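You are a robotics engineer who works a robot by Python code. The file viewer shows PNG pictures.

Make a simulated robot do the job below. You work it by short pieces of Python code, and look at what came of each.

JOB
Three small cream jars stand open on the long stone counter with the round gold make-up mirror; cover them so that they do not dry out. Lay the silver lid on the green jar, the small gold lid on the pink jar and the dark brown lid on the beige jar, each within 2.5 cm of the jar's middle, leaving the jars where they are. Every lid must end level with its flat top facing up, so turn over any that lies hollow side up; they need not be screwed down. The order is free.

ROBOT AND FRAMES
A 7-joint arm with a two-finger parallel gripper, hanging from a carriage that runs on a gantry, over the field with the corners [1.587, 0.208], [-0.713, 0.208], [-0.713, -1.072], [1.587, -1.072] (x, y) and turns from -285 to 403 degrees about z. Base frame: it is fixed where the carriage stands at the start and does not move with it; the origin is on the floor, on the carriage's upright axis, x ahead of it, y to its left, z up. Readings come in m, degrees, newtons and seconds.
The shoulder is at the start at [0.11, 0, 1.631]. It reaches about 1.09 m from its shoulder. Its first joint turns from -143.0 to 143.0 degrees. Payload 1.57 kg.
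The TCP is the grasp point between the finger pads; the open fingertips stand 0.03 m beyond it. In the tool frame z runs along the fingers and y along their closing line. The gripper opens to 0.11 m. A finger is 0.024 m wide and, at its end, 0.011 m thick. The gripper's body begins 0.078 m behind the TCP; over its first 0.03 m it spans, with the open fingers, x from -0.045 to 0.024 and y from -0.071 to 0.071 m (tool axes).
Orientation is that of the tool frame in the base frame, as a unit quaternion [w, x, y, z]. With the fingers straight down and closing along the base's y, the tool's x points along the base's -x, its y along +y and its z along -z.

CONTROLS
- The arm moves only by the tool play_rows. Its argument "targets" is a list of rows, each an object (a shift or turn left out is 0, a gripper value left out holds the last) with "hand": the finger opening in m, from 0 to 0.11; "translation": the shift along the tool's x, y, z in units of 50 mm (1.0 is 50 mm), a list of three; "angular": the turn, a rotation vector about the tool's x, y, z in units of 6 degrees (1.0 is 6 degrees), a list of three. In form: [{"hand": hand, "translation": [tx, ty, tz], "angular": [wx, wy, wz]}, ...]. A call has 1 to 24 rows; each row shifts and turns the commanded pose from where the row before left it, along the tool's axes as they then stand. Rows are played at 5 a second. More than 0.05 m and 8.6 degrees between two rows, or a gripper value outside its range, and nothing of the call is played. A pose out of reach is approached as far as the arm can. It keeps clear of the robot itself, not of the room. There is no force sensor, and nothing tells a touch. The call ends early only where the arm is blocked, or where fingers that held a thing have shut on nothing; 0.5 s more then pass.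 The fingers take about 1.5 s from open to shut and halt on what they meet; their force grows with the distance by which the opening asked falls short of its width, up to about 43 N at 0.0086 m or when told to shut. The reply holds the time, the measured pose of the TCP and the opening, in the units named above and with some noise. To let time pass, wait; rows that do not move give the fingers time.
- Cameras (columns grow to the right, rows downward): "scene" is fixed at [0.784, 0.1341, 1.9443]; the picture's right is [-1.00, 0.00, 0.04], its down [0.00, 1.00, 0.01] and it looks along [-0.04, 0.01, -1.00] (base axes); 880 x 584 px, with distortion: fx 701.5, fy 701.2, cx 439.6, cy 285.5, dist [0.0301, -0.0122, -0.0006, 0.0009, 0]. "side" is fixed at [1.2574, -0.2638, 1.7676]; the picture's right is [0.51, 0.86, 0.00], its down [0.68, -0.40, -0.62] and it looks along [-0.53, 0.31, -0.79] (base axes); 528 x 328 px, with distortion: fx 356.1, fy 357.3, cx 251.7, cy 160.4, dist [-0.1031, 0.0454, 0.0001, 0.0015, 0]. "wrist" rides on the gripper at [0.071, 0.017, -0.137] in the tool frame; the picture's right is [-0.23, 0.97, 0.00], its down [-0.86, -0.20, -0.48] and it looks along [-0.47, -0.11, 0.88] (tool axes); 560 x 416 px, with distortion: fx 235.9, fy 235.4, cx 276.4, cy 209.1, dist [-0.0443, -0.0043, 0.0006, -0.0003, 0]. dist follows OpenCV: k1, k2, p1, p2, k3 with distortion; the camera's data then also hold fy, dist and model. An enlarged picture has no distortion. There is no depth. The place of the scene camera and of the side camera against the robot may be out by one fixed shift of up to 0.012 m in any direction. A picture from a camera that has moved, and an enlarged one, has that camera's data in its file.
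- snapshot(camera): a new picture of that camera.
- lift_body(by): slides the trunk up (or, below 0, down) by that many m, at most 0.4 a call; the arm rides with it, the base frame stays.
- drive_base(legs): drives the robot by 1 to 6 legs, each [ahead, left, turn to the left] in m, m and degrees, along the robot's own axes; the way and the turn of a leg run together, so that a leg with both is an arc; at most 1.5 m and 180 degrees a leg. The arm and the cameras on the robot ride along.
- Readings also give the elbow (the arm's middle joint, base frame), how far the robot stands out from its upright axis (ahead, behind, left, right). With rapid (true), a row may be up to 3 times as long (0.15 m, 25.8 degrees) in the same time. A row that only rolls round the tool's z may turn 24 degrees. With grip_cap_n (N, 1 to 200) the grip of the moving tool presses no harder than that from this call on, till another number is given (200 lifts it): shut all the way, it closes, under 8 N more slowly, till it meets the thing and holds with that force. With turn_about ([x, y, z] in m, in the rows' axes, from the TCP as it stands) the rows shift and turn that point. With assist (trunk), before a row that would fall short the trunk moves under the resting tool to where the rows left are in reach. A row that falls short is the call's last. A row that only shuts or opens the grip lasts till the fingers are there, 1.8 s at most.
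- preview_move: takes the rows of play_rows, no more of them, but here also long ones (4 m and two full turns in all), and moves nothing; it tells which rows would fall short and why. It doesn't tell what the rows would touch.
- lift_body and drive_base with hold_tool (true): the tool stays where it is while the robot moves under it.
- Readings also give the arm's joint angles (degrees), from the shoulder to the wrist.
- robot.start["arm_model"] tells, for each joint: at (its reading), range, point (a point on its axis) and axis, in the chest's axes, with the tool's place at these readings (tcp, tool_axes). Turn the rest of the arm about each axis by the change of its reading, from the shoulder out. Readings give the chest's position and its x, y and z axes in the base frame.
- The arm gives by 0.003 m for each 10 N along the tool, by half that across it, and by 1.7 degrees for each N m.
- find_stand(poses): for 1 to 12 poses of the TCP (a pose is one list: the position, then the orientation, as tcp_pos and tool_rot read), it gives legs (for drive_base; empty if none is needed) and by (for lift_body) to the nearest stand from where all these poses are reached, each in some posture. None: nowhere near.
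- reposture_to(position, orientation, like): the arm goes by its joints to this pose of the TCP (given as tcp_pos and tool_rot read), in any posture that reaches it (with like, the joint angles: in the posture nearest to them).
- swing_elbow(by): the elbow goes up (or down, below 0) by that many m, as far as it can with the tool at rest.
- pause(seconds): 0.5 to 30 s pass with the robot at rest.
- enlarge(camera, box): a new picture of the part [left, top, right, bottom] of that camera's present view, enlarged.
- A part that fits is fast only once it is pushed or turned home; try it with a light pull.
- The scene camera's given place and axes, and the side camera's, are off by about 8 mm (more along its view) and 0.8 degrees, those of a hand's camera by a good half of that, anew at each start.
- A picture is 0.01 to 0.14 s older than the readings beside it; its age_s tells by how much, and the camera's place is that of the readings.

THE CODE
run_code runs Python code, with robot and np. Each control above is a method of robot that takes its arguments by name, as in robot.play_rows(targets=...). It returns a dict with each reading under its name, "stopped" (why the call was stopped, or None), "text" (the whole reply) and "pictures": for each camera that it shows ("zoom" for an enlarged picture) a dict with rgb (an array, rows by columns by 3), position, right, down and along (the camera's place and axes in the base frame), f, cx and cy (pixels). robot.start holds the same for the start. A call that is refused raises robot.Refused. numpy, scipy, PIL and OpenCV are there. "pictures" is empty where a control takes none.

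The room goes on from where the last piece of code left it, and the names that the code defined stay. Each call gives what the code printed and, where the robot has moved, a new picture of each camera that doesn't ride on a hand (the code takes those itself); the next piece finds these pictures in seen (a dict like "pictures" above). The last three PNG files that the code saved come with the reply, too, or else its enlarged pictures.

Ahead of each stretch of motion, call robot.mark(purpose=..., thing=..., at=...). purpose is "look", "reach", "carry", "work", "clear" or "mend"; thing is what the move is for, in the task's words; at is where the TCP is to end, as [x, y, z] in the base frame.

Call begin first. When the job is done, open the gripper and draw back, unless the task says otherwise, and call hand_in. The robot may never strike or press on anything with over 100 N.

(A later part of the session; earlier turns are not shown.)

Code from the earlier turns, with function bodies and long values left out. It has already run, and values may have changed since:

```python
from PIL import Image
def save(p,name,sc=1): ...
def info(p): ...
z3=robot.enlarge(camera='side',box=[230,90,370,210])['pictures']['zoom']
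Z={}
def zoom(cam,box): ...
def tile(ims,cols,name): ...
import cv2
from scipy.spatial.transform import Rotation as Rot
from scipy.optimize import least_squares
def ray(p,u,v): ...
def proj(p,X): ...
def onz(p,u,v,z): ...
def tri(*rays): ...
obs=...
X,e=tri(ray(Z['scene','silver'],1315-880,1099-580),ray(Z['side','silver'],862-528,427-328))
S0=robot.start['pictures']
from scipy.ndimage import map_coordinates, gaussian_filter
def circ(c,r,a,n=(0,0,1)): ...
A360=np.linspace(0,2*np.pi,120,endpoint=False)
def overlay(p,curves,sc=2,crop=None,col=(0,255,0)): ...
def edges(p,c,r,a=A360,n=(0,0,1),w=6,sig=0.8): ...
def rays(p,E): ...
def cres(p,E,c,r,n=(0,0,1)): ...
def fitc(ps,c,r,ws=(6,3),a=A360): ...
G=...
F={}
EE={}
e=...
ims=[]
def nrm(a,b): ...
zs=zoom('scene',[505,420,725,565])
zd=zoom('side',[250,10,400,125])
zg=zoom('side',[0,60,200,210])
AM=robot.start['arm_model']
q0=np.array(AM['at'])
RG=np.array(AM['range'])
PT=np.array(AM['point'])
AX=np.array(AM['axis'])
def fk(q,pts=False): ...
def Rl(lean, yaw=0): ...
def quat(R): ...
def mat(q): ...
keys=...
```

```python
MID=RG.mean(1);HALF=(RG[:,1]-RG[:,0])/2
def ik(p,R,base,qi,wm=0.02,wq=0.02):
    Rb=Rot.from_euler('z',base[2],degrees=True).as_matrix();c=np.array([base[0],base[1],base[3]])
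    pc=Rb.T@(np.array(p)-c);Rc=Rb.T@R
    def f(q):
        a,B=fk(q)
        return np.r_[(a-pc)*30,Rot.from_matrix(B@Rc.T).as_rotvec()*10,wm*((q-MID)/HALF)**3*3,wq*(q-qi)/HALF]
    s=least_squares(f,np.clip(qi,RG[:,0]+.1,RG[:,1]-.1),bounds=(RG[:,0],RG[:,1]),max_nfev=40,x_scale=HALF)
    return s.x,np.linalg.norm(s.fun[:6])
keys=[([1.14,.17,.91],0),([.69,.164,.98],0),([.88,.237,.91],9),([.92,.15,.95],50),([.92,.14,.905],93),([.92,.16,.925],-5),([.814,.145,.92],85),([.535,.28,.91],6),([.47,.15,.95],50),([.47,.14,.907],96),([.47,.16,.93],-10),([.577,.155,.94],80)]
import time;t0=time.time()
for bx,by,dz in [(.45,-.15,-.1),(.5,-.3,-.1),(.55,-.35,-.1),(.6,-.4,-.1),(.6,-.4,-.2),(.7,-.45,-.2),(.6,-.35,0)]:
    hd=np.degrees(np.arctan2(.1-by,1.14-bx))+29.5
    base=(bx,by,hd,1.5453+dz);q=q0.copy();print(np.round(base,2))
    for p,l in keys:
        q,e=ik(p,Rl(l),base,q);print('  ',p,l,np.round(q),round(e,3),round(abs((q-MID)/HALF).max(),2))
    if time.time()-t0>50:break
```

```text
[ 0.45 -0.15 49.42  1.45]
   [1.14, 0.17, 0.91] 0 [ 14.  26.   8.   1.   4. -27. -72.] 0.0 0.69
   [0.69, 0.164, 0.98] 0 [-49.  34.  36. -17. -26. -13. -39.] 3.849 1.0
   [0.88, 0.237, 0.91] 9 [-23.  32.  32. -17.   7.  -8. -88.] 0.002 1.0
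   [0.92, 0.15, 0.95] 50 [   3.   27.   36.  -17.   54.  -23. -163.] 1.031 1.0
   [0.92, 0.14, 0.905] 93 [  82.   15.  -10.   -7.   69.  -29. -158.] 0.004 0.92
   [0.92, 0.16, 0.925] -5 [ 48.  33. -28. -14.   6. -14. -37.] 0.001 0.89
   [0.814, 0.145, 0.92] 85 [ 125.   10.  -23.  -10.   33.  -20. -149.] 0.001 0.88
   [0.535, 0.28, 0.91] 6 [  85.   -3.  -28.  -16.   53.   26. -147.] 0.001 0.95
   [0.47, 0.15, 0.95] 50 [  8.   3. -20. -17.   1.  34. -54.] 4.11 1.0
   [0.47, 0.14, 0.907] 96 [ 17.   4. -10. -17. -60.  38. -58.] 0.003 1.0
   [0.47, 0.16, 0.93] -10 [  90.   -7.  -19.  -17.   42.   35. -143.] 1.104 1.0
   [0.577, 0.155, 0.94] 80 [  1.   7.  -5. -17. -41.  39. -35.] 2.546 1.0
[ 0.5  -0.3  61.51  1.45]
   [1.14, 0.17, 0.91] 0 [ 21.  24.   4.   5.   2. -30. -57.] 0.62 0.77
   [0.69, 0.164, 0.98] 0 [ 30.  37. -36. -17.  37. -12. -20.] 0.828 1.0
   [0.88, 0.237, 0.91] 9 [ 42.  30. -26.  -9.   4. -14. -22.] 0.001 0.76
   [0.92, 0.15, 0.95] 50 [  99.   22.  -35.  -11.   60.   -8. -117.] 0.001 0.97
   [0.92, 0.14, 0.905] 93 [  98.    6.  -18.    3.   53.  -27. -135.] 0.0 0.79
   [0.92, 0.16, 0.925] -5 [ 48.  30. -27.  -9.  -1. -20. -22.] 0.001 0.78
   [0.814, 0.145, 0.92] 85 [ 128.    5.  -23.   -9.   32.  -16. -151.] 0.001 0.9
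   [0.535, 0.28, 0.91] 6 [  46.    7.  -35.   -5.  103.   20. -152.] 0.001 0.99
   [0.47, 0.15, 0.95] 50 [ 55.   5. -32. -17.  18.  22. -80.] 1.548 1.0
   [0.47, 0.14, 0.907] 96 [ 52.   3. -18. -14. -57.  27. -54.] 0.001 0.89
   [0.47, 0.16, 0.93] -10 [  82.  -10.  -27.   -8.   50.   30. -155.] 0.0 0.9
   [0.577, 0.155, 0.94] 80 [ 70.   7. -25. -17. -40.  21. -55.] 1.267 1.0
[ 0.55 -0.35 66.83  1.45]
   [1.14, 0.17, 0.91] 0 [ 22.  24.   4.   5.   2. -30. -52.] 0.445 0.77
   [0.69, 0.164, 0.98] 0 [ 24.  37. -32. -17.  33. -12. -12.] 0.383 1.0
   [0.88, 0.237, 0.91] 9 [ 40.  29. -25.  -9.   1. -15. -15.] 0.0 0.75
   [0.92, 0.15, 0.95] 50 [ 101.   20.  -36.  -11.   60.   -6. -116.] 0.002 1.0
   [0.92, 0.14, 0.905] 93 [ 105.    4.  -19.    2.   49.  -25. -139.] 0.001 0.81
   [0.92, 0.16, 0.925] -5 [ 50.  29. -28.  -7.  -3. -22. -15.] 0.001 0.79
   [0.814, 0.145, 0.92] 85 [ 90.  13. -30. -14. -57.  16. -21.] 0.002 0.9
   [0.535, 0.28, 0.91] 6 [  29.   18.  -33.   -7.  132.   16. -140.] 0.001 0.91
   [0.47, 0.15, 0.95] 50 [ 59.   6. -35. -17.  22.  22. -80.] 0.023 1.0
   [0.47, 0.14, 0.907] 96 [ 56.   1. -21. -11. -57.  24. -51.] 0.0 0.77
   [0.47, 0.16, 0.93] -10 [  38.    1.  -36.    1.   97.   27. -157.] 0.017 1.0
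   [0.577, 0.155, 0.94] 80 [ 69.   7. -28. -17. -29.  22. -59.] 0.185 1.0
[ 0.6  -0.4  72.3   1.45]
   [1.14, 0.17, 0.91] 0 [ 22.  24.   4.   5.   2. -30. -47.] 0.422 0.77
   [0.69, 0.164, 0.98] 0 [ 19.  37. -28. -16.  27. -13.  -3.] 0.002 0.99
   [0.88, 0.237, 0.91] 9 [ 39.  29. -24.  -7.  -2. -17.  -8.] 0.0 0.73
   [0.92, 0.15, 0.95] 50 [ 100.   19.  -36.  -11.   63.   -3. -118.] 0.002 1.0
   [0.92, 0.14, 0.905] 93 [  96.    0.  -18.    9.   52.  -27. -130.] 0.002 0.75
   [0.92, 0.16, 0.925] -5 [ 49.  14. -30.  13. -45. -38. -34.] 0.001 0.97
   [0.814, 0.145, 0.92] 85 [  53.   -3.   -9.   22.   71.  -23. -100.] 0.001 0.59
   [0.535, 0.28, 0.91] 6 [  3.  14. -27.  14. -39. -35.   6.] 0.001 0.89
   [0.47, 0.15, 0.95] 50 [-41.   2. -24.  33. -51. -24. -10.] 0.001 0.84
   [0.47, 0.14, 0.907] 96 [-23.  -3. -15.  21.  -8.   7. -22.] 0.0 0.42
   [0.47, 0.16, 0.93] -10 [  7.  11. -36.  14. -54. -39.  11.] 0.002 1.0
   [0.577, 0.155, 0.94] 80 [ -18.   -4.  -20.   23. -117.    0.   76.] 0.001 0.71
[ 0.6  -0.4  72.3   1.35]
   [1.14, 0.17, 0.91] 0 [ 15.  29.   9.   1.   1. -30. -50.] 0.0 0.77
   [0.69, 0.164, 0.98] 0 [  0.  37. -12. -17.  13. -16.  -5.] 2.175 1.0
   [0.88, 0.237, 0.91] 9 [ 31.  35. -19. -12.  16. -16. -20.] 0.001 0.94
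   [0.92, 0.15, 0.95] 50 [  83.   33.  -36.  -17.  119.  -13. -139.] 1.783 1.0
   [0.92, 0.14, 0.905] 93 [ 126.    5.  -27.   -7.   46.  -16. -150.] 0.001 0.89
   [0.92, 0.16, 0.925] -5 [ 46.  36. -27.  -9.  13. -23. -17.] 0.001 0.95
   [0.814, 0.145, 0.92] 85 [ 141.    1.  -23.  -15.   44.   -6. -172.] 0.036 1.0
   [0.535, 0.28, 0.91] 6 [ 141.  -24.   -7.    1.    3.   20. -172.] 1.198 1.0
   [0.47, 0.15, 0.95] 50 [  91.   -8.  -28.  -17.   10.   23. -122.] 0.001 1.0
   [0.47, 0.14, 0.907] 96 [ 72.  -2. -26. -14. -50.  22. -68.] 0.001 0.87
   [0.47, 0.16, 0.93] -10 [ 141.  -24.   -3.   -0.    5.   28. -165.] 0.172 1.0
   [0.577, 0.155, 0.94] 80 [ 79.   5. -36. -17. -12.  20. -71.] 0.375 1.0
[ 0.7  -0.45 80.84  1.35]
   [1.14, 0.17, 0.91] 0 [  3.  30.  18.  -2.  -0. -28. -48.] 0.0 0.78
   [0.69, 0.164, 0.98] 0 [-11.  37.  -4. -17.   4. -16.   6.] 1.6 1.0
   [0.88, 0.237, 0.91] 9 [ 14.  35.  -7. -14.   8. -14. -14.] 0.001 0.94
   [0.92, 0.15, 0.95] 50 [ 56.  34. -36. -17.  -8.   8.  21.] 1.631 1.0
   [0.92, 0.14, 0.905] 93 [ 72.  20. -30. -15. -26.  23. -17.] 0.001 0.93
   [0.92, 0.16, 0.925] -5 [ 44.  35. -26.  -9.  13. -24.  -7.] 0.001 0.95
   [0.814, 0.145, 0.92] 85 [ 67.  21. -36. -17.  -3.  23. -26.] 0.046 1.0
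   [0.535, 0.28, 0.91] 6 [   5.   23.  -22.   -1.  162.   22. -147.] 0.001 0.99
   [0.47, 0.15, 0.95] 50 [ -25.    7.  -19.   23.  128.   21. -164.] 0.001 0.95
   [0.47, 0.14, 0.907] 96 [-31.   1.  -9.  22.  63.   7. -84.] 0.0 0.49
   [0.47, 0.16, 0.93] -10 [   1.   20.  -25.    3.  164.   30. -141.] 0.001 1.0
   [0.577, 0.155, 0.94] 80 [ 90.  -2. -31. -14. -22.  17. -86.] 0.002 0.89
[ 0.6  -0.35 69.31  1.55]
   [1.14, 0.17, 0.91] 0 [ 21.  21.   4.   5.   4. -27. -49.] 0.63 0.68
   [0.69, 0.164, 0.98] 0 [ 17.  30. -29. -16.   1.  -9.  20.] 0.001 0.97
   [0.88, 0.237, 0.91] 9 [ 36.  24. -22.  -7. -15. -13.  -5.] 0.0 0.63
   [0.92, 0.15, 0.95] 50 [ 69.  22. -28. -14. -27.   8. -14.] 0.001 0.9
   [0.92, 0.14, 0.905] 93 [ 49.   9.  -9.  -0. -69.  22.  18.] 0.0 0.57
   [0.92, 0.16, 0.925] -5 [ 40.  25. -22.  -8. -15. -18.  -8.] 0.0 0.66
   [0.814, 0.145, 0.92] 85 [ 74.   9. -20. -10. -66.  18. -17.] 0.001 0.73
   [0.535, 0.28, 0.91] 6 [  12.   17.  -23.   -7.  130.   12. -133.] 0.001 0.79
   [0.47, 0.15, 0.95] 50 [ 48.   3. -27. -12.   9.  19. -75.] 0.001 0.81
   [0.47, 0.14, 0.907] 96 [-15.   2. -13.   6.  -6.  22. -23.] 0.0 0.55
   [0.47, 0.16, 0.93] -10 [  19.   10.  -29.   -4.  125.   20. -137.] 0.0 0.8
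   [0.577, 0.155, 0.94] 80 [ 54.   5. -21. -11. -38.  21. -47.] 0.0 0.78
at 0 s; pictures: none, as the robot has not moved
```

```python
print(fk(np.zeros(7),True))
def rv(v):
    th=np.linalg.norm(v)
    if th<1e-12: return np.eye(3)
    k=v/th;K=np.array([[0,-k[2],k[1]],[k[2],0,-k[0]],[-k[1],k[0],0]]);return np.eye(3)+np.sin(th)*K+(1-np.cos(th))*K@K
TCP0=np.array(AM['tcp']);TA=Rot.from_matrix(np.array(AM['tool_axes']).T).as_matrix()
def fkj(q):
    R=np.eye(3);t=np.zeros(3);P=np.zeros((7,3));A=np.zeros((7,3))
    for i in range(7):
        P[i]=R@PT[i]+t;A[i]=R@AX[i]
        Ri=rv(AX[i]*np.radians(q[i]-q0[i]));t=t+R@(PT[i]-Ri@PT[i]);R=R@Ri
    p=R@TCP0+t
    return p,R@TA,np.r_[np.cross(A,p-P).T,A.T]*np.pi/180,P
def ik2(p,R,base,q,it=25,k0=0.15):
    Rb=rv(np.array([0,0,np.radians(base[2])]));c=np.array([base[0],base[1],base[3]])
    pc=Rb.T@(np.array(p)-c);Rc=Rb.T@R;q=q.copy();W=np.array([1,1,1,.3,.3,.3])
    for i in range(it):
        a,B,J,P=fkj(q);e=np.r_[pc-a,cv2.Rodrigues(Rc@B.T)[0].ravel()]*W
        Js=J*HALF*W[:,None];Ji=Js.T@np.linalg.inv(Js@Js.T+1e-4*np.eye(6))
        u=(q-MID)/HALF
        d=Ji@e-(np.eye(7)-Ji@Js)@(u**3)*(k0 if i<it-4 else 0)
        m=abs(d).max()
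        if m>.2:d*=.2/m
        q=np.clip(q+d*HALF,RG[:,0],RG[:,1])
    return q,np.linalg.norm(e)
res=[]
for bx in (.6,.7,.8):
  for by in (-.3,-.35,-.4,-.45,-.5):
    for cz in (1.445,1.495,1.545,1.595):
        base=(bx,by,90,cz);m=[];es=[]
        for p,l in keys:
            az=np.degrees(np.arctan2(p[0]-bx,p[1]-.233*np.sin(np.radians(l))-by-.11))
            q,e=ik2(p,Rl(l),base,np.array([az*.6,15-l*.2,0,10+l*.15,0,-30+l/3,0]));m.append(abs((q-MID)/HALF).max());es.append(e)
        res.append((bx,by,cz,np.round(m,2),np.round(np.array(es)*1000)))
for r in res:
    if r[4][1:].max()<25: print(r[:3],r[3],r[4])
```

```text
(array([ 0.1045, -0.028 , -0.9309]), array([[-1.    , -0.0001,  0.0004],
       [-0.0001,  1.    , -0.0001],
       [-0.0004, -0.0001, -1.    ]]), array([[ 0.11  ,  0.    ,  0.085 ],
       [ 0.1948, -0.    , -0.0937],
       [ 0.1948, -0.028 , -0.2176],
       [ 0.1874, -0.028 , -0.4781],
       [ 0.1874, -0.028 , -0.5433],
       [ 0.1043, -0.028 , -0.6979],
       [ 0.1044, -0.028 , -0.7579]]))
(0.6, -0.3, 1.545) [0.61 0.98 0.96 0.59 0.62 0.97 0.38 0.92 0.79 0.45 0.97 0.58] [22.  0.  0.  0.  0.  0.  0.  0.  0.  0.  0.  0.]
(0.6, -0.35, 1.495) [0.67 1.   1.   0.64 0.41 1.   0.47 0.96 0.87 0.35 1.   0.69] [27. 15.  0.  0.  0.  1.  0.  0.  0.  0. 15.  0.]
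(0.6, -0.35, 1.545) [0.75 0.99 0.91 0.59 0.55 0.97 0.33 0.91 0.76 0.42 0.98 0.56] [51.  0.  0.  0.  6.  0.  0.  0.  0.  0.  0.  0.]
(0.6, -0.4, 1.495) [0.81 1.   0.94 0.65 0.4  0.99 0.44 0.94 0.82 0.32 1.   0.66] [57. 19.  0.  0.  0.  0.  0.  0.  0.  0. 15.  0.]
(0.6, -0.45, 1.495) [0.72 1.   0.85 0.64 0.42 0.94 0.38 0.87 0.75 0.26 1.   0.61] [89. 19.  0.  0.  0.  0.  0.  0.  0.  0.  0.  0.]
(0.6, -0.5, 1.495) [0.7  1.   0.72 0.63 0.46 0.74 0.38 0.66 0.68 0.25 0.9  0.55] [121.  11.   6.   0.   2.   0.   0.   0.   0.   0.   0.   0.]
(0.7, -0.3, 1.495) [0.99 1.   1.   0.83 0.37 1.   0.59 0.95 0.77 0.43 1.   0.64] [ 0.  9.  8.  0.  0.  0.  0.  0.  0.  0. 15.  0.]
(0.7, -0.3, 1.545) [0.91 0.97 0.97 0.72 0.42 0.96 0.44 0.9  0.65 0.6  0.98 0.5 ] [0. 0. 0. 0. 0. 0. 0. 0. 0. 0. 0. 0.]
(0.7, -0.35, 1.495) [0.93 1.   1.   0.8  0.33 1.   0.58 0.95 0.74 0.39 1.   0.62] [ 0. 13.  2.  0.  0.  1.  0.  0.  0.  0. 15.  0.]
(0.7, -0.35, 1.545) [0.82 0.98 0.94 0.69 0.4  0.97 0.43 0.88 0.63 0.58 0.98 0.48] [0. 0. 0. 0. 0. 0. 0. 0. 0. 0. 0. 0.]
(0.7, -0.4, 1.495) [0.8  1.   0.98 0.75 0.29 1.   0.55 0.91 0.69 0.38 1.   0.58] [ 0. 18.  0.  0.  0.  1.  0.  0.  0.  0.  4.  0.]
(0.7, -0.4, 1.545) [0.59 0.99 0.89 0.65 0.39 0.97 0.4  0.83 0.59 0.57 0.96 0.44] [12.  0.  0.  0.  0.  0.  0.  0.  0.  0.  0.  0.]
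(0.7, -0.45, 1.495) [0.64 1.   0.92 0.69 0.27 0.99 0.5  0.82 0.63 0.38 0.94 0.52] [22. 19.  0.  0.  0.  0.  0.  0.  0.  0.  0.  0.]
(0.7, -0.5, 1.495) [0.79 1.   0.81 0.65 0.27 0.93 0.44 0.6  0.62 0.41 0.77 0.46] [61. 11.  0.  0.  0.  0.  0. 16.  0.  0.  0.  0.]
(0.8, -0.3, 1.495) [1.   1.   0.96 0.94 0.45 0.99 0.61 0.94 0.65 0.61 1.   0.51] [ 2. 10.  0.  0.  0.  0.  0.  0.  0.  0. 10.  0.]
(0.8, -0.3, 1.545) [0.98 0.97 0.95 0.82 0.37 0.94 0.47 0.88 0.61 0.65 0.97 0.45] [ 0.  0.  0.  0.  0.  0.  0.  0.  0. 16.  0.  0.]
(0.8, -0.35, 1.495) [1.   1.   0.97 0.9  0.44 1.   0.6  0.91 0.64 0.58 0.99 0.52] [ 1. 14.  0.  0.  0.  0.  0.  0.  0.  0.  0.  0.]
(0.8, -0.4, 1.495) [0.97 1.   0.97 0.85 0.41 1.   0.57 0.85 0.64 0.57 0.92 0.53] [ 0. 18.  0.  0.  0.  2.  0.  0.  0.  0.  0.  0.]
(0.8, -0.45, 1.495) [0.89 1.   0.94 0.79 0.36 1.   0.53 0.7  0.63 0.56 0.77 0.54] [ 0. 17.  0.  0.  0.  0.  0.  3.  0.  0.  0.  0.]
at 0 s; pictures: none, as the robot has not moved
```

```python
keys=[([1.14,.10,.97],35),([1.14,.16,.905],35),([.95,.155,.98],35),([.69,.155,.98],35),([.69,.155,.945],35),([.78,.15,1.0],20),([.88,.225,.97],9),([.88,.235,.91],9),([.90,.2,.96],25),([.92,.15,.95],50),([.92,.14,.905],93),([.92,.145,.92],45),([.92,.16,.925],0),([.88,.15,.96],45),([.814,.145,.95],90),([.814,.145,.92],90),([.7,.1,1.0],50),([.535,.27,.98],6),([.535,.28,.91],6),([.47,.15,.95],50),([.47,.14,.907],96),([.47,.145,.92],45),([.47,.16,.93],0),([.5,.15,.97],45),([.577,.155,.93],90)]
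for base in [(.7,-.35,90,1.5453),(.7,-.40,90,1.5453),(.72,-.38,80,1.5453)]:
    print(base);q=q0.copy();pp,ll=keys[0];q,e=ik2(pp,Rl(ll),base,q,60)
    for p,l in keys:
        for s in np.linspace(0,1,6)[1:]:
            q,e=ik2(np.array(pp)*(1-s)+np.array(p)*s,Rl(ll*(1-s)+l*s),base,q,10)
        pp,ll=p,l;print('  ',p,l,np.round(q),round(e*1000))
print(robot.preview_move(targets=[{'translation':[0,1,0],'angular':[0,0,0]}]))
```

```text
(0.7, -0.35, 90, 1.5453)
   [1.14, 0.1, 0.97] 35 [  23.   25.   33.  -14.   69.  -18. -144.] 0
   [1.14, 0.16, 0.905] 35 [  19.   19.   27.   -8.   81.  -19. -126.] 0
   [0.95, 0.155, 0.98] 35 [ -23.   27.   36.  -17.  104.  -19. -172.] 336
   [0.69, 0.155, 0.98] 35 [-125.   37.   36.  -17.  119.  -25. -172.] 1177
   [0.69, 0.155, 0.945] 35 [-141.   37.   36.  -17.  101.  -27. -172.] 1365
   [0.78, 0.15, 1.0] 20 [-141.   37.   36.  -17.   93.  -25. -172.] 1412
   [0.88, 0.225, 0.97] 9 [-138.   37.   36.  -17.   88.  -25. -172.] 1522
   [0.88, 0.235, 0.91] 9 [-141.   37.   36.  -17.  114.  -31. -172.] 1521
   [0.9, 0.2, 0.96] 25 [-131.   37.   36.  -17.   86.  -11. -172.] 1362
   [0.92, 0.15, 0.95] 50 [-88.  -4.  19. -13.  14.  20.  88.] 0
   [0.92, 0.14, 0.905] 93 [-21.  -2.  16.   6.  25.  21.  21.] 0
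   [0.92, 0.145, 0.92] 45 [-63. -18.  30.  14. 118.   4.  -3.] 0
   [0.92, 0.16, 0.925] 0 [-122.  -22.   10.   11.  -18.    9.  157.] 0
   [0.88, 0.15, 0.96] 45 [-48. -18.  29.  26. -20. -15. 115.] 0
   [0.814, 0.145, 0.95] 90 [ 13.  -5.  -0.  22. -37.   7.  35.] 0
   [0.814, 0.145, 0.92] 90 [ 15.  -4.  -0.  19. -33.  10.  29.] 0
   [0.7, 0.1, 1.0] 50 [-39. -10.  10.  36. -22. -26.  52.] 0
   [0.535, 0.27, 0.98] 6 [-46.  10.  24.  22.  42. -38.  42.] 0
   [0.535, 0.28, 0.91] 6 [-48.   9.  21.  18.  34. -33.  35.] 0
   [0.47, 0.15, 0.95] 50 [-75.  -2.  10.  29. -30. -32.  72.] 0
   [0.47, 0.14, 0.907] 96 [-83.   3.   1.   5. -98. -30. 153.] 0
   [0.47, 0.145, 0.92] 45 [-39.   1. -15.  26. -55. -22.  34.] 0
   [0.47, 0.16, 0.93] 0 [ -5.   7. -25.  21. -48. -36.  11.] 0
   [0.5, 0.15, 0.97] 45 [-31.   0. -21.  29. -54. -22.  12.] 0
   [0.577, 0.155, 0.93] 90 [ -70.   -4.    0.   13. -105.  -25.  139.] 0
(0.7, -0.4, 90, 1.5453)
   [1.14, 0.1, 0.97] 35 [  20.   25.   31.  -12.   70.  -18. -135.] 0
   [1.14, 0.16, 0.905] 35 [  20.   19.   23.   -5.   75.  -18. -112.] 0
   [0.95, 0.155, 0.98] 35 [ -19.   26.   36.  -17.  106.  -17. -172.] 233
   [0.69, 0.155, 0.98] 35 [-108.   37.   36.  -17.  121.  -22. -172.] 1051
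   [0.69, 0.155, 0.945] 35 [-141.   37.   36.  -17.  110.  -26. -172.] 1363
   [0.78, 0.15, 1.0] 20 [-141.   37.   36.  -17.  104.  -25. -172.] 1416
   [0.88, 0.225, 0.97] 9 [-141.   37.   36.  -17.   97.  -24. -172.] 1540
   [0.88, 0.235, 0.91] 9 [-139.   37.   36.  -17.   91.  -26. -172.] 1573
   [0.9, 0.2, 0.96] 25 [-141.   37.   36.  -17.  104.  -32. -172.] 1528
   [0.92, 0.15, 0.95] 50 [-141.   37.   36.  -15.   95.   -5. -172.] 1368
   [0.92, 0.14, 0.905] 93 [-12.   2.  15.   6.  11.  19.  23.] 0
   [0.92, 0.145, 0.92] 45 [-74. -18.  29.  12. 110.   3.  12.] 0
   [0.92, 0.16, 0.925] 0 [-99. -19.  21.   8. -34.  13. 163.] 33
   [0.88, 0.15, 0.96] 45 [   3.   -1.   12.   20. -146.   11.  167.] 0
   [0.814, 0.145, 0.95] 90 [ 15.  -2.  -2.  20. -46.   7.  39.] 0
   [0.814, 0.145, 0.92] 90 [ 15.  -1.  -2.  18. -37.   9.  31.] 0
   [0.7, 0.1, 1.0] 50 [-33.  -7.  15.  35. -11. -27.  52.] 0
   [0.535, 0.27, 0.98] 6 [-46.  12.  22.  18.  34. -36.  31.] 0
   [0.535, 0.28, 0.91] 6 [-45.  13.  19.  14.  26. -31.  24.] 0
   [0.47, 0.15, 0.95] 50 [-69.  -0.  12.  27. -24. -30.  68.] 0
   [0.47, 0.14, 0.907] 96 [ -72.    5.    1.    1. -109.  -30.  163.] 0
   [0.47, 0.145, 0.92] 45 [-36.   2. -12.  25. -48. -23.  32.] 0
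   [0.47, 0.16, 0.93] 0 [ -2.  10. -23.  18. -40. -35.  16.] 0
   [0.5, 0.15, 0.97] 45 [-24.   2. -20.  28. -51. -22.   9.] 0
   [0.577, 0.155, 0.93] 90 [ -67.   -2.    3.   12. -103.  -24.  141.] 0
(0.72, -0.38, 80, 1.5453)
   [1.14, 0.1, 0.97] 35 [   2.   24.   36.  -15.   75.  -18. -146.] 0
   [1.14, 0.16, 0.905] 35 [  -2.   18.   29.   -9.   88.  -19. -126.] 0
   [0.95, 0.155, 0.98] 35 [ -48.   27.   36.  -17.  110.  -21. -172.] 442
   [0.69, 0.155, 0.98] 35 [-136.   37.   36.  -17.  113.  -25. -172.] 1196
   [0.69, 0.155, 0.945] 35 [-141.   37.   36.  -17.  102.  -25. -172.] 1287
   [0.78, 0.15, 1.0] 20 [-141.   37.   36.  -17.  106.  -21. -172.] 1306
   [0.88, 0.225, 0.97] 9 [-141.   37.   36.  -17.  111.  -19. -172.] 1396
   [0.88, 0.235, 0.91] 9 [-141.   37.   36.  -17.  113.  -19. -172.] 1413
   [0.9, 0.2, 0.96] 25 [-141.   37.   36.  -17.  120.  -20. -172.] 1365
   [0.92, 0.15, 0.95] 50 [-141.   37.   36.  -17.  117.  -26. -172.] 1370
   [0.92, 0.14, 0.905] 93 [-130.   37.   36.  -17.   67.  -27. -172.] 1384
   [0.92, 0.145, 0.92] 45 [-128.   37.   36.  -17.   66.  -25. -172.] 1404
   [0.92, 0.16, 0.925] 0 [-141.   37.   36.  -17.    4.    2. -102.] 1272
   [0.88, 0.15, 0.96] 45 [-72.  10.  30. -16. -24.  21.  61.] 0
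   [0.814, 0.145, 0.95] 90 [-79.   4.  18. -11.  47.  26.  42.] 0
   [0.814, 0.145, 0.92] 90 [-75.   4.  16.  -8.  48.  25.  35.] 0
   [0.7, 0.1, 1.0] 50 [-129.    8.   29.  -17.   -1.   18.   89.] 196
   [0.535, 0.27, 0.98] 6 [ -91.   16.   30.   -6. -132.   16.  172.] 17
   [0.535, 0.28, 0.91] 6 [ -75.   18.   21.   -8. -140.   11.  172.] 15
   [0.47, 0.15, 0.95] 50 [-140.   11.   32.  -11.   -5.   -2.   90.] 0
   [0.47, 0.14, 0.907] 96 [ -72.    7.   -4.   -0. -118.  -31.  159.] 5
   [0.47, 0.145, 0.92] 45 [-46.   3. -17.  23. -59. -22.  37.] 0
   [0.47, 0.16, 0.93] 0 [-17.  10. -23.  18. -40. -35.  21.] 0
   [0.5, 0.15, 0.97] 45 [-41.   2. -20.  27. -58. -23.  19.] 0
   [0.577, 0.155, 0.93] 90 [ -78.   -1.    1.   12. -105.  -25.  138.] 0
{'stopped': None, 'text': 'every row is in reach', 'every row is in reach': '', 'pictures': {}}
at 0 s; pictures: scene, side
```

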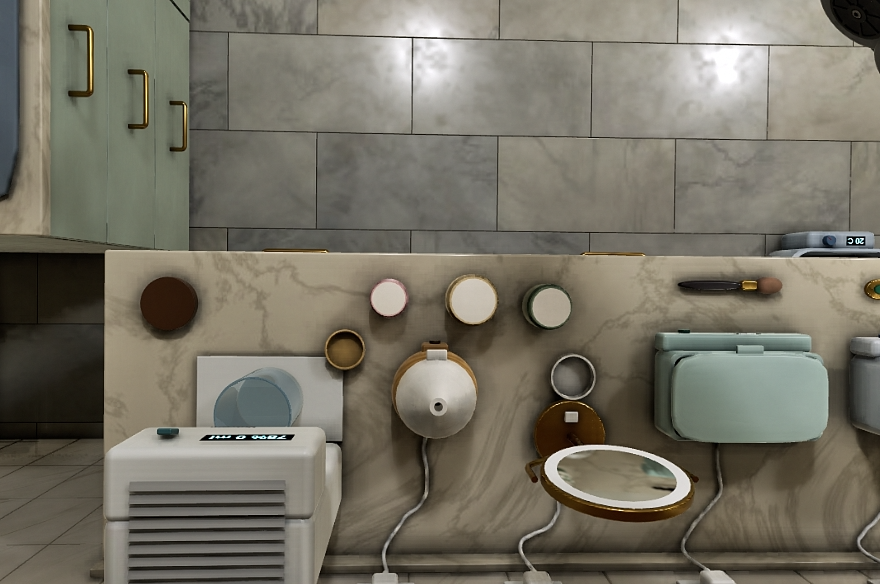

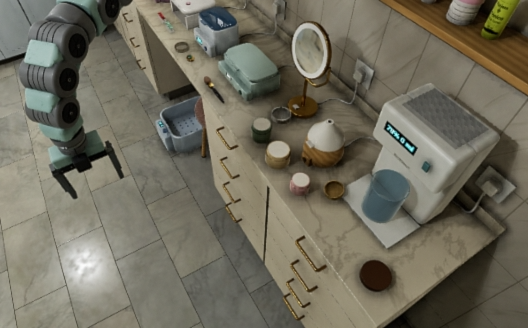

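```python
k1=[([1.11,.11,.99],35,-28),([1.135,.163,.91],35,-28),([.95,.155,.98],35,-5),([.69,.155,.98],35,20),([.69,.155,.945],35,20),([.78,.15,1.0],25,10),([.88,.22,.96],10,0),([.88,.235,.91],9,0),([.90,.2,.95],25,0),([.92,.15,.95],50,0),([.92,.14,.905],93,0),([.92,.145,.92],45,0),([.92,.16,.92],0,0),([.88,.15,.96],45,0),([.814,.145,.95],90,0),([.814,.145,.92],90,0)]
k2=[([.48,.1,.99],60,0),([.535,.26,.96],8,0),([.535,.28,.91],6,0),([.47,.2,.95],40,0),([.47,.14,.907],96,0),([.47,.145,.92],45,0),([.47,.16,.925],0,0),([.5,.15,.97],45,0),([.577,.155,.93],90,0)]
for ks,base in [(k1,(.86,-.38,90,1.5453)),(k1,(.86,-.42,90,1.5453)),(k2,(.50,-.38,90,1.5453)),(k2,(.50,-.42,90,1.5453))]:
    print(base);pp,ll,yy=ks[0];q,e=ik2(pp,Rl(ll,yy),base,np.array([-yy,5,0,22,0,-22,0.]),60)
    for p,l,y in ks:
        for s in np.linspace(0,1,6)[1:]:
            q,e=ik2(np.array(pp)*(1-s)+np.array(p)*s,Rl(ll*(1-s)+l*s,yy*(1-s)+y*s),base,q,6,0.03)
        pp,ll,yy=p,l,y;print('  ',p,l,np.round(q),round(e*1000))
# calibration pictures of the fingertips at the start pose
R_start=robot.snapshot(camera='wrist')
zt0=zoom('side',[55,152,143,207]);zw0=zoom('wrist',[170,130,390,290])
def tips(p,R,w):
    return np.array([np.array(p)+R@np.array([sx*.012,sy*(w/2+t),.03]) for sy in(-1,1) for t in (0,.011) for sx in (1,-1)])
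T=tips(R_start['tcp_pos'],mat(R_start['tool_rot']),.11)
print(R_start['tcp_pos'],R_start['tool_rot'])
Image.fromarray(overlay(zt0,[T],3)).save('a.png');Image.fromarray(overlay(zw0,[T],3)).save('b.png')
```

```text
(0.86, -0.38, 90, 1.5453)
   [1.11, 0.11, 0.99] 35 [ 41.   2. -13.  33. -16. -34. -26.] 0
   [1.135, 0.163, 0.91] 35 [ 45.   3. -12.  26. -12. -27. -21.] 0
   [0.95, 0.155, 0.98] 35 [ 23.   0. -15.  33. -16. -33. -34.] 0
   [0.69, 0.155, 0.98] 35 [-13.   1. -18.  32. -27. -31. -26.] 0
   [0.69, 0.155, 0.945] 35 [-10.   1. -18.  30. -24. -28. -26.] 0
   [0.78, 0.15, 1.0] 25 [ -5.   3. -21.  33. -40. -36. -32.] 0
   [0.88, 0.22, 0.96] 10 [ 18.   8. -20.  25. -39. -37. -23.] 0
   [0.88, 0.235, 0.91] 9 [ 21.   8. -19.  21. -34. -34. -17.] 0
   [0.9, 0.2, 0.95] 25 [ 22.   3. -21.  28. -32. -32. -35.] 0
   [0.92, 0.15, 0.95] 50 [ 39.  -5. -16.  30.   9. -24. -58.] 0
   [0.92, 0.14, 0.905] 93 [  65.   -2.   -6.    6.  111.  -25. -168.] 0
   [0.92, 0.145, 0.92] 45 [ 32.  -4. -13.  29.   5. -24. -46.] 0
   [0.92, 0.16, 0.92] 0 [ 22.   6. -18.  24. -38. -38. -27.] 0
   [0.88, 0.15, 0.96] 45 [ 23.  -4. -18.  32.  -7. -25. -43.] 0
   [0.814, 0.145, 0.95] 90 [-14.  -4.   2.  21.  43.   7. -36.] 0
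   [0.814, 0.145, 0.92] 90 [-16.  -3.   2.  19.  36.   9. -29.] 0
(0.86, -0.42, 90, 1.5453)
   [1.11, 0.11, 0.99] 35 [ 45.   3. -20.  30. -27. -31. -34.] 0
   [1.135, 0.163, 0.91] 35 [ 50.   5. -17.  23. -21. -24. -23.] 0
   [0.95, 0.155, 0.98] 35 [ 28.   2. -22.  30. -25. -31. -41.] 0
   [0.69, 0.155, 0.98] 35 [ -3.   3. -23.  29. -32. -29. -34.] 0
   [0.69, 0.155, 0.945] 35 [ -1.   2. -21.  27. -27. -26. -31.] 0
   [0.78, 0.15, 1.0] 25 [  3.   4. -24.  30. -43. -34. -34.] 0
   [0.88, 0.22, 0.96] 10 [ 23.   9. -22.  21. -39. -35. -18.] 0
   [0.88, 0.235, 0.91] 9 [ 24.  10. -19.  18. -32. -32. -11.] 0
   [0.9, 0.2, 0.95] 25 [ 25.   5. -23.  25. -34. -30. -31.] 0
   [0.92, 0.15, 0.95] 50 [ 37.  -3. -18.  28.   3. -23. -56.] 0
   [0.92, 0.14, 0.905] 93 [  57.   -0.   -7.    3.  121.  -25. -172.] 20
   [0.92, 0.145, 0.92] 45 [ 35.  -2. -17.  27.  -1. -23. -50.] 0
   [0.92, 0.16, 0.92] 0 [ 28.   8. -21.  21. -40. -36. -23.] 0
   [0.88, 0.15, 0.96] 45 [ 26.  -2. -21.  30. -12. -24. -46.] 0
   [0.814, 0.145, 0.95] 90 [-12.  -2.   2.  20.  42.   6. -36.] 0
   [0.814, 0.145, 0.92] 90 [-14.  -1.   2.  18.  35.   9. -28.] 0
(0.5, -0.38, 90, 1.5453)
   [0.48, 0.1, 0.99] 60 [-17.  -7.  -5.  34. -20. -18.  11.] 0
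   [0.535, 0.26, 0.96] 8 [  1.  10.   0.  25.   0. -39.  -1.] 27
   [0.535, 0.28, 0.91] 6 [  0.  11.   0.  20.   1. -36.  -1.] 0
   [0.47, 0.2, 0.95] 40 [-11.   1.  -1.  31.  -9. -29.   7.] 0
   [0.47, 0.14, 0.907] 96 [ 11.  -2.  -8.  14. -21.  14.   1.] 0
   [0.47, 0.145, 0.92] 45 [-28.  -4.   6.  30. -12. -24.  35.] 0
   [0.47, 0.16, 0.925] 0 [-18.   6.  12.  27.  28. -39.  26.] 48
   [0.5, 0.15, 0.97] 45 [-24.  -4.  13.  33.  -1. -27.  38.] 0
   [0.577, 0.155, 0.93] 90 [ 14.  -3.  -4.  19. -40.   8.  29.] 0
(0.5, -0.42, 90, 1.5453)
   [0.48, 0.1, 0.99] 60 [ -3.  -5.  -8.  33.  -8. -18.  -9.] 0
   [0.535, 0.26, 0.96] 8 [ 10.  12.  -8.  21. -14. -38.  -7.] 0
   [0.535, 0.28, 0.91] 6 [ 10.  14.  -7.  15. -11. -33.  -3.] 0
   [0.47, 0.2, 0.95] 40 [  2.   3. -12.  28. -18. -27. -11.] 0
   [0.47, 0.14, 0.907] 96 [-2.  0. -3. 14.  2. 13. -8.] 0
   [0.47, 0.145, 0.92] 45 [  6.  -1. -13.  29. -14. -22. -18.] 0
   [0.47, 0.16, 0.925] 0 [ 10.   8. -17.  23. -34. -38. -11.] 0
   [0.5, 0.15, 0.97] 45 [ 13.  -1. -17.  31. -14. -25. -31.] 0
   [0.577, 0.155, 0.93] 90 [-10.  -2.  10.  18.  34.   7. -11.] 0
Traceback (most recent call last):
  File "code9", line 15, in <module>
    T=tips(R_start['tcp_pos'],mat(R_start['tool_rot']),.11)
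           ~~~~~~~^^^^^^^^^^^
KeyError: 'tcp_pos'
at 0 s; pictures: 021_zoom.png, 022_zoom.png
```

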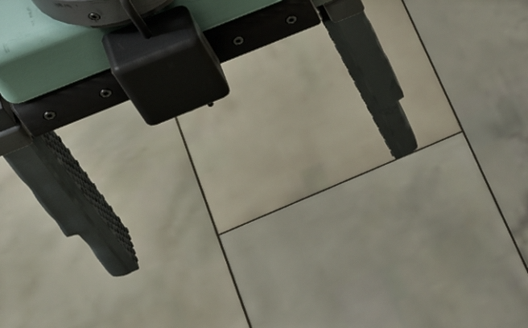

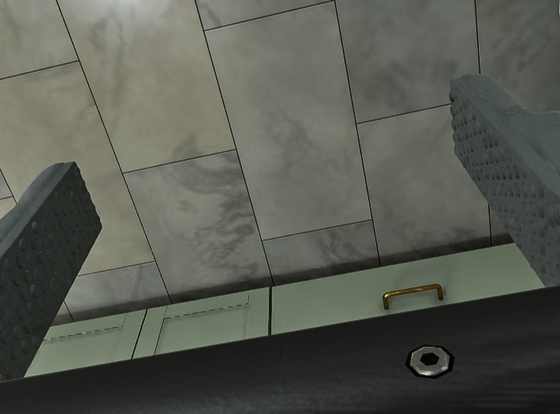

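```python
print(R_start.keys(),R_start['text'])
R_start=robot.start
T=tips(R_start['tcp_pos'],mat(R_start['tool_rot']),.11)
zwL=zoom('wrist',[140,170,234,240]);zwR=zoom('wrist',[320,140,414,210])
ztL=zoom('side',[50,175,94,203]);ztR=zoom('side',[100,158,144,186])
tile([overlay(zt0,[T],3)],1,'a.png');tile([overlay(zwL,[T],2),overlay(zwR,[T],2)],2,'b.png')
for i in range(4): print(info(robot.snapshot(camera='wrist')['pictures']['wrist']))
```

```text
dict_keys(['stopped', 'text', 'taken', 'pictures']) taken
a.png 1584 984
b.png 1120 828
{'position': [0.5628, -0.3412, 1.2076], 'right': [0.228, 0.9737, -0.0014], 'down': [0.8558, -0.1996, 0.4771], 'along': [0.4644, -0.11, -0.8788], 'f': 235.9, 'cx': 276.4, 'cy': 209.1, 'fy': 235.4, 'dist': [-0.0443, -0.0043, 0.0006, -0.0003, 0.0], 'model': 'radial', 'age_s': 0.052, 'rgb': (416, 560, 3)}
{'position': [0.5628, -0.3412, 1.2076], 'right': [0.228, 0.9737, -0.0014], 'down': [0.8558, -0.1996, 0.4771], 'along': [0.4644, -0.11, -0.8788], 'f': 235.9, 'cx': 276.4, 'cy': 209.1, 'fy': 235.4, 'dist': [-0.0443, -0.0043, 0.0006, -0.0003, 0.0], 'model': 'radial', 'age_s': 0.052, 'rgb': (416, 560, 3)}
{'position': [0.5628, -0.3412, 1.2076], 'right': [0.228, 0.9737, -0.0014], 'down': [0.8558, -0.1996, 0.4771], 'along': [0.4644, -0.11, -0.8788], 'f': 235.9, 'cx': 276.4, 'cy': 209.1, 'fy': 235.4, 'dist': [-0.0443, -0.0043, 0.0006, -0.0003, 0.0], 'model': 'radial', 'age_s': 0.052, 'rgb': (416, 560, 3)}
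{'position': [0.5628, -0.3412, 1.2076], 'right': [0.228, 0.9737, -0.0014], 'down': [0.8558, -0.1996, 0.4771], 'along': [0.4644, -0.11, -0.8788], 'f': 235.9, 'cx': 276.4, 'cy': 209.1, 'fy': 235.4, 'dist': [-0.0443, -0.0043, 0.0006, -0.0003, 0.0], 'model': 'radial', 'age_s': 0.052, 'rgb': (416, 560, 3)}
at 0 s; pictures: a.png
```

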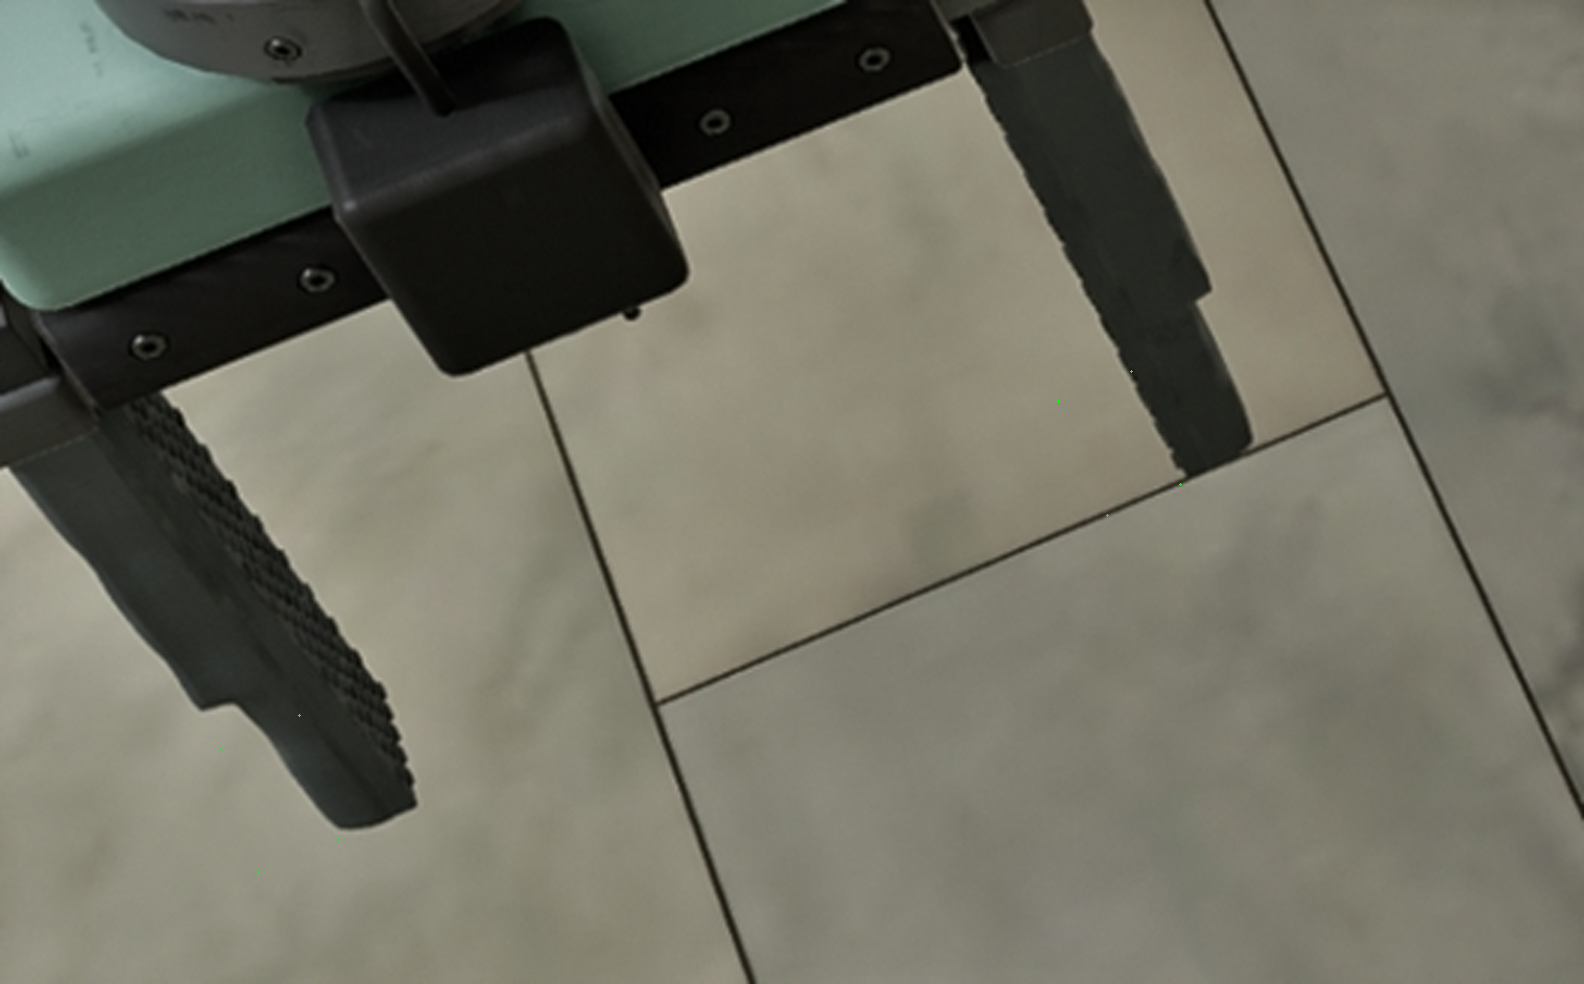

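View /workdir/runs/start0/b.png

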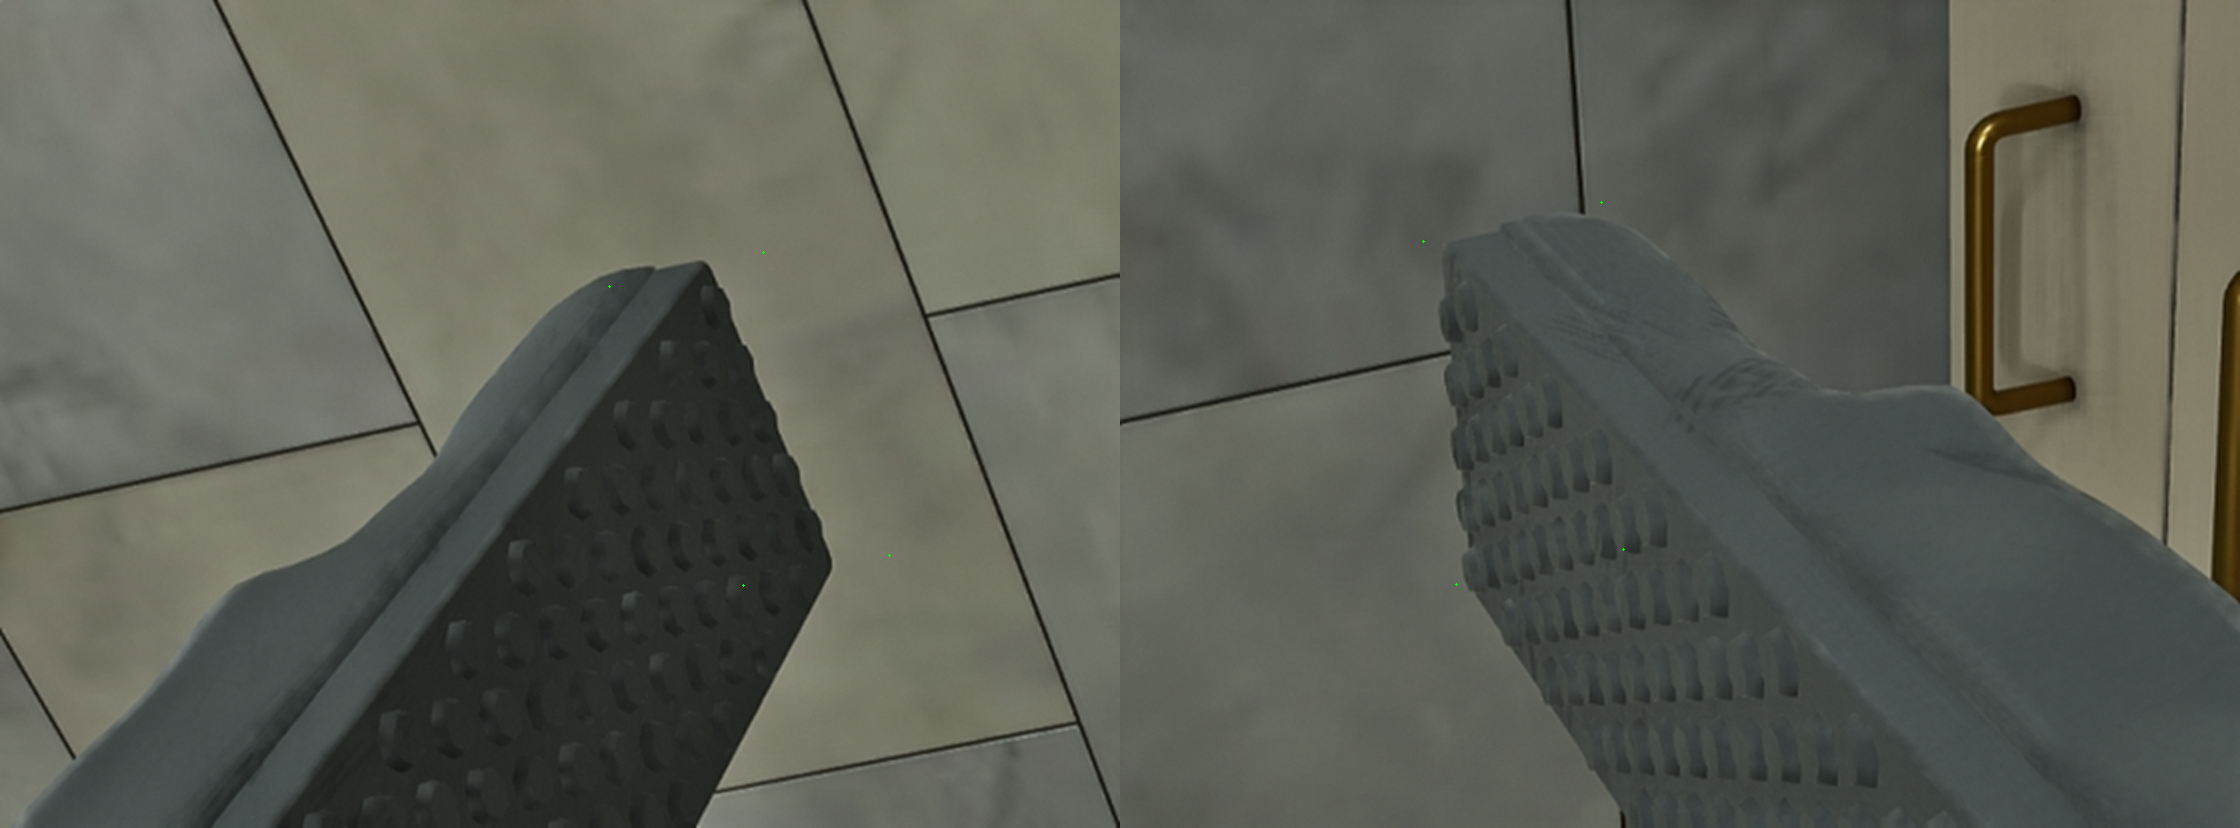

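```python
SZ={'scene':(880,584),'side':(528,328),'wrist':(560,416)}
def mosaic(cam,n):
    W,H=SZ[cam];return [zoom(cam,[int(W*i/n),int(H*j/n),int(W*(i+1)/n),int(H*(j+1)/n)]) for j in range(n) for i in range(n)]
def linenormals(ps,minlen=60):
    lsd=cv2.createLineSegmentDetector();out=[]
    for p in ps:
        g=cv2.cvtColor(np.asarray(p['rgb']).astype('uint8'),cv2.COLOR_RGB2GRAY);L=lsd.detect(g)[0]
        if L is None: continue
        for l in L.reshape(-1,4):
            ln=np.hypot(l[2]-l[0],l[3]-l[1])
            if ln<minlen: continue
            o,D=rays(p,[l[:2],l[2:]]);n=np.cross(D[0],D[1]);out.append(np.r_[n/np.linalg.norm(n),ln])
    return np.array(out)
def manh(N):
    w=np.zeros(3)
    for th in (.03,.012,.005):
        n=N[:,:3]@rv(w).T;k=abs(n).argmin(1);e=n[np.arange(len(n)),k];m=abs(e)<th
        s=least_squares(lambda w:((N[m,:3]@rv(w).T)[np.arange(m.sum()),k[m]])*(N[m,3]/100),w,loss='cauchy',f_scale=th/6);w=s.x
    return w,m.sum(),np.bincount(k[m]),np.median(abs(s.fun))
MO={c:mosaic(c,n) for c,n in (('scene',2),('side',3),('wrist',3))}
WR={}
for c in MO:
    w,*r=manh(linenormals(MO[c]));WR[c]=w;print(c,np.degrees(w),r)
save(MO['wrist'][5],'a.png')
```

```text
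scene [0.1024 0.2656 0.5253] [np.int64(201), array([125,  60,  16]), np.float64(0.0015355988135847052)]
side [-0.2713  0.0618 -0.0014] [np.int64(192), array([108,  34,  50]), np.float64(0.0008313759279348934)]
wrist [-0.437   0.8805  0.1787] [np.int64(202), array([106,  75,  21]), np.float64(0.0010151619229870903)]
at 0 s; pictures: a.png
```

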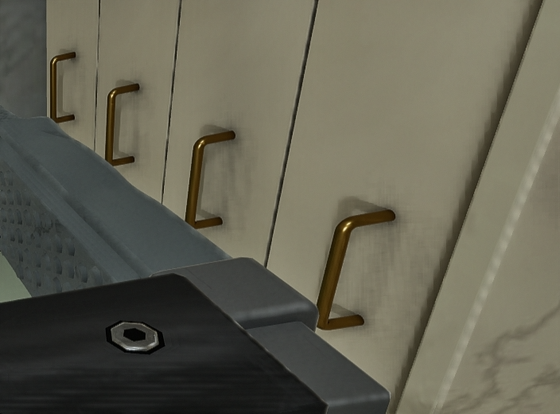

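```python
B1=np.array([.86,-.42]);pre=np.array([1.105,.105,.985])
rel=np.array([pre[1]-B1[1],-(pre[0]-B1[0]),pre[2]]);Rrel=Rl(35,-26-90)
q,e=ik2(rel,Rrel,(0,0,0,1.5453),np.array([28,5,0,30,0,-32,0.]),30,0.0);print(q,e)
robot.mark(purpose='reach',thing='dark brown lid',at=pre.tolist())
r=robot.reposture_to(position=rel.tolist(),orientation=quat(Rrel),like=[float(x) for x in q]);print(r['text'])
if r['stopped'] is None:
    st1=r;MO1={'wrist':mosaic('wrist',3)}
    al=np.pi/4*np.array([[1,1],[-1,1]])@B1
    r=robot.drive_base(legs=[[float(al[0]),float(al[1]),90]]);print(r['text'])
```

```text
[ 28.0606   3.0013  -0.1001  32.0606   1.0315 -34.0957  -1.5525] 3.3306690738754696e-16
t: 4.8
tcp_pos: [0.5256, -0.2458, 0.9856]
tool_rot: [0.292, 0.215, 0.929, -0.069]
grip_width: 0.1101
joint angles: [33.1, -2.0, 0.2, 32.4, 4.1, -29.6, -5.6]
elbow: [0.2103, -0.0683, 1.1305]
trunk travel left (down, up): [-0.484, 0.111]
robot x, y, heading: [-0.0007, 0.0005, 0.0]
stands out: [0.578, 0.14, 0.124, 0.316]
chest position: [-0.0, -0.0002, 1.5456]
chest axes: [[1.0, 0.0, 0.0], [0.0, 1.0, 0.0], [0.0, 0.0, 1.0]]
t: 10.4
tcp_pos: [1.1021, 0.1077, 0.9847]
tool_rot: [0.254, -0.512, 0.805, 0.16]
grip_width: 0.1101
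joint angles: [33.1, -2.0, 0.2, 32.4, 4.1, -29.6, -5.6]
elbow: [0.9312, -0.2063, 1.1311]
trunk travel left (down, up): [-0.484, 0.111]
robot x, y, heading: [0.8652, -0.4229, 91.0]
stands out: [0.578, 0.14, 0.124, 0.316]
chest position: [0.8665, -0.4216, 1.5475]
chest axes: [[-0.0191, 0.9998, 0.0], [-0.9998, -0.0191, 0.0001], [0.0001, 0.0, 1.0]]
cut short: leg 1
at 10 s; pictures: scene, side, 060_zoom.png, 061_zoom.png, 062_zoom.png
```

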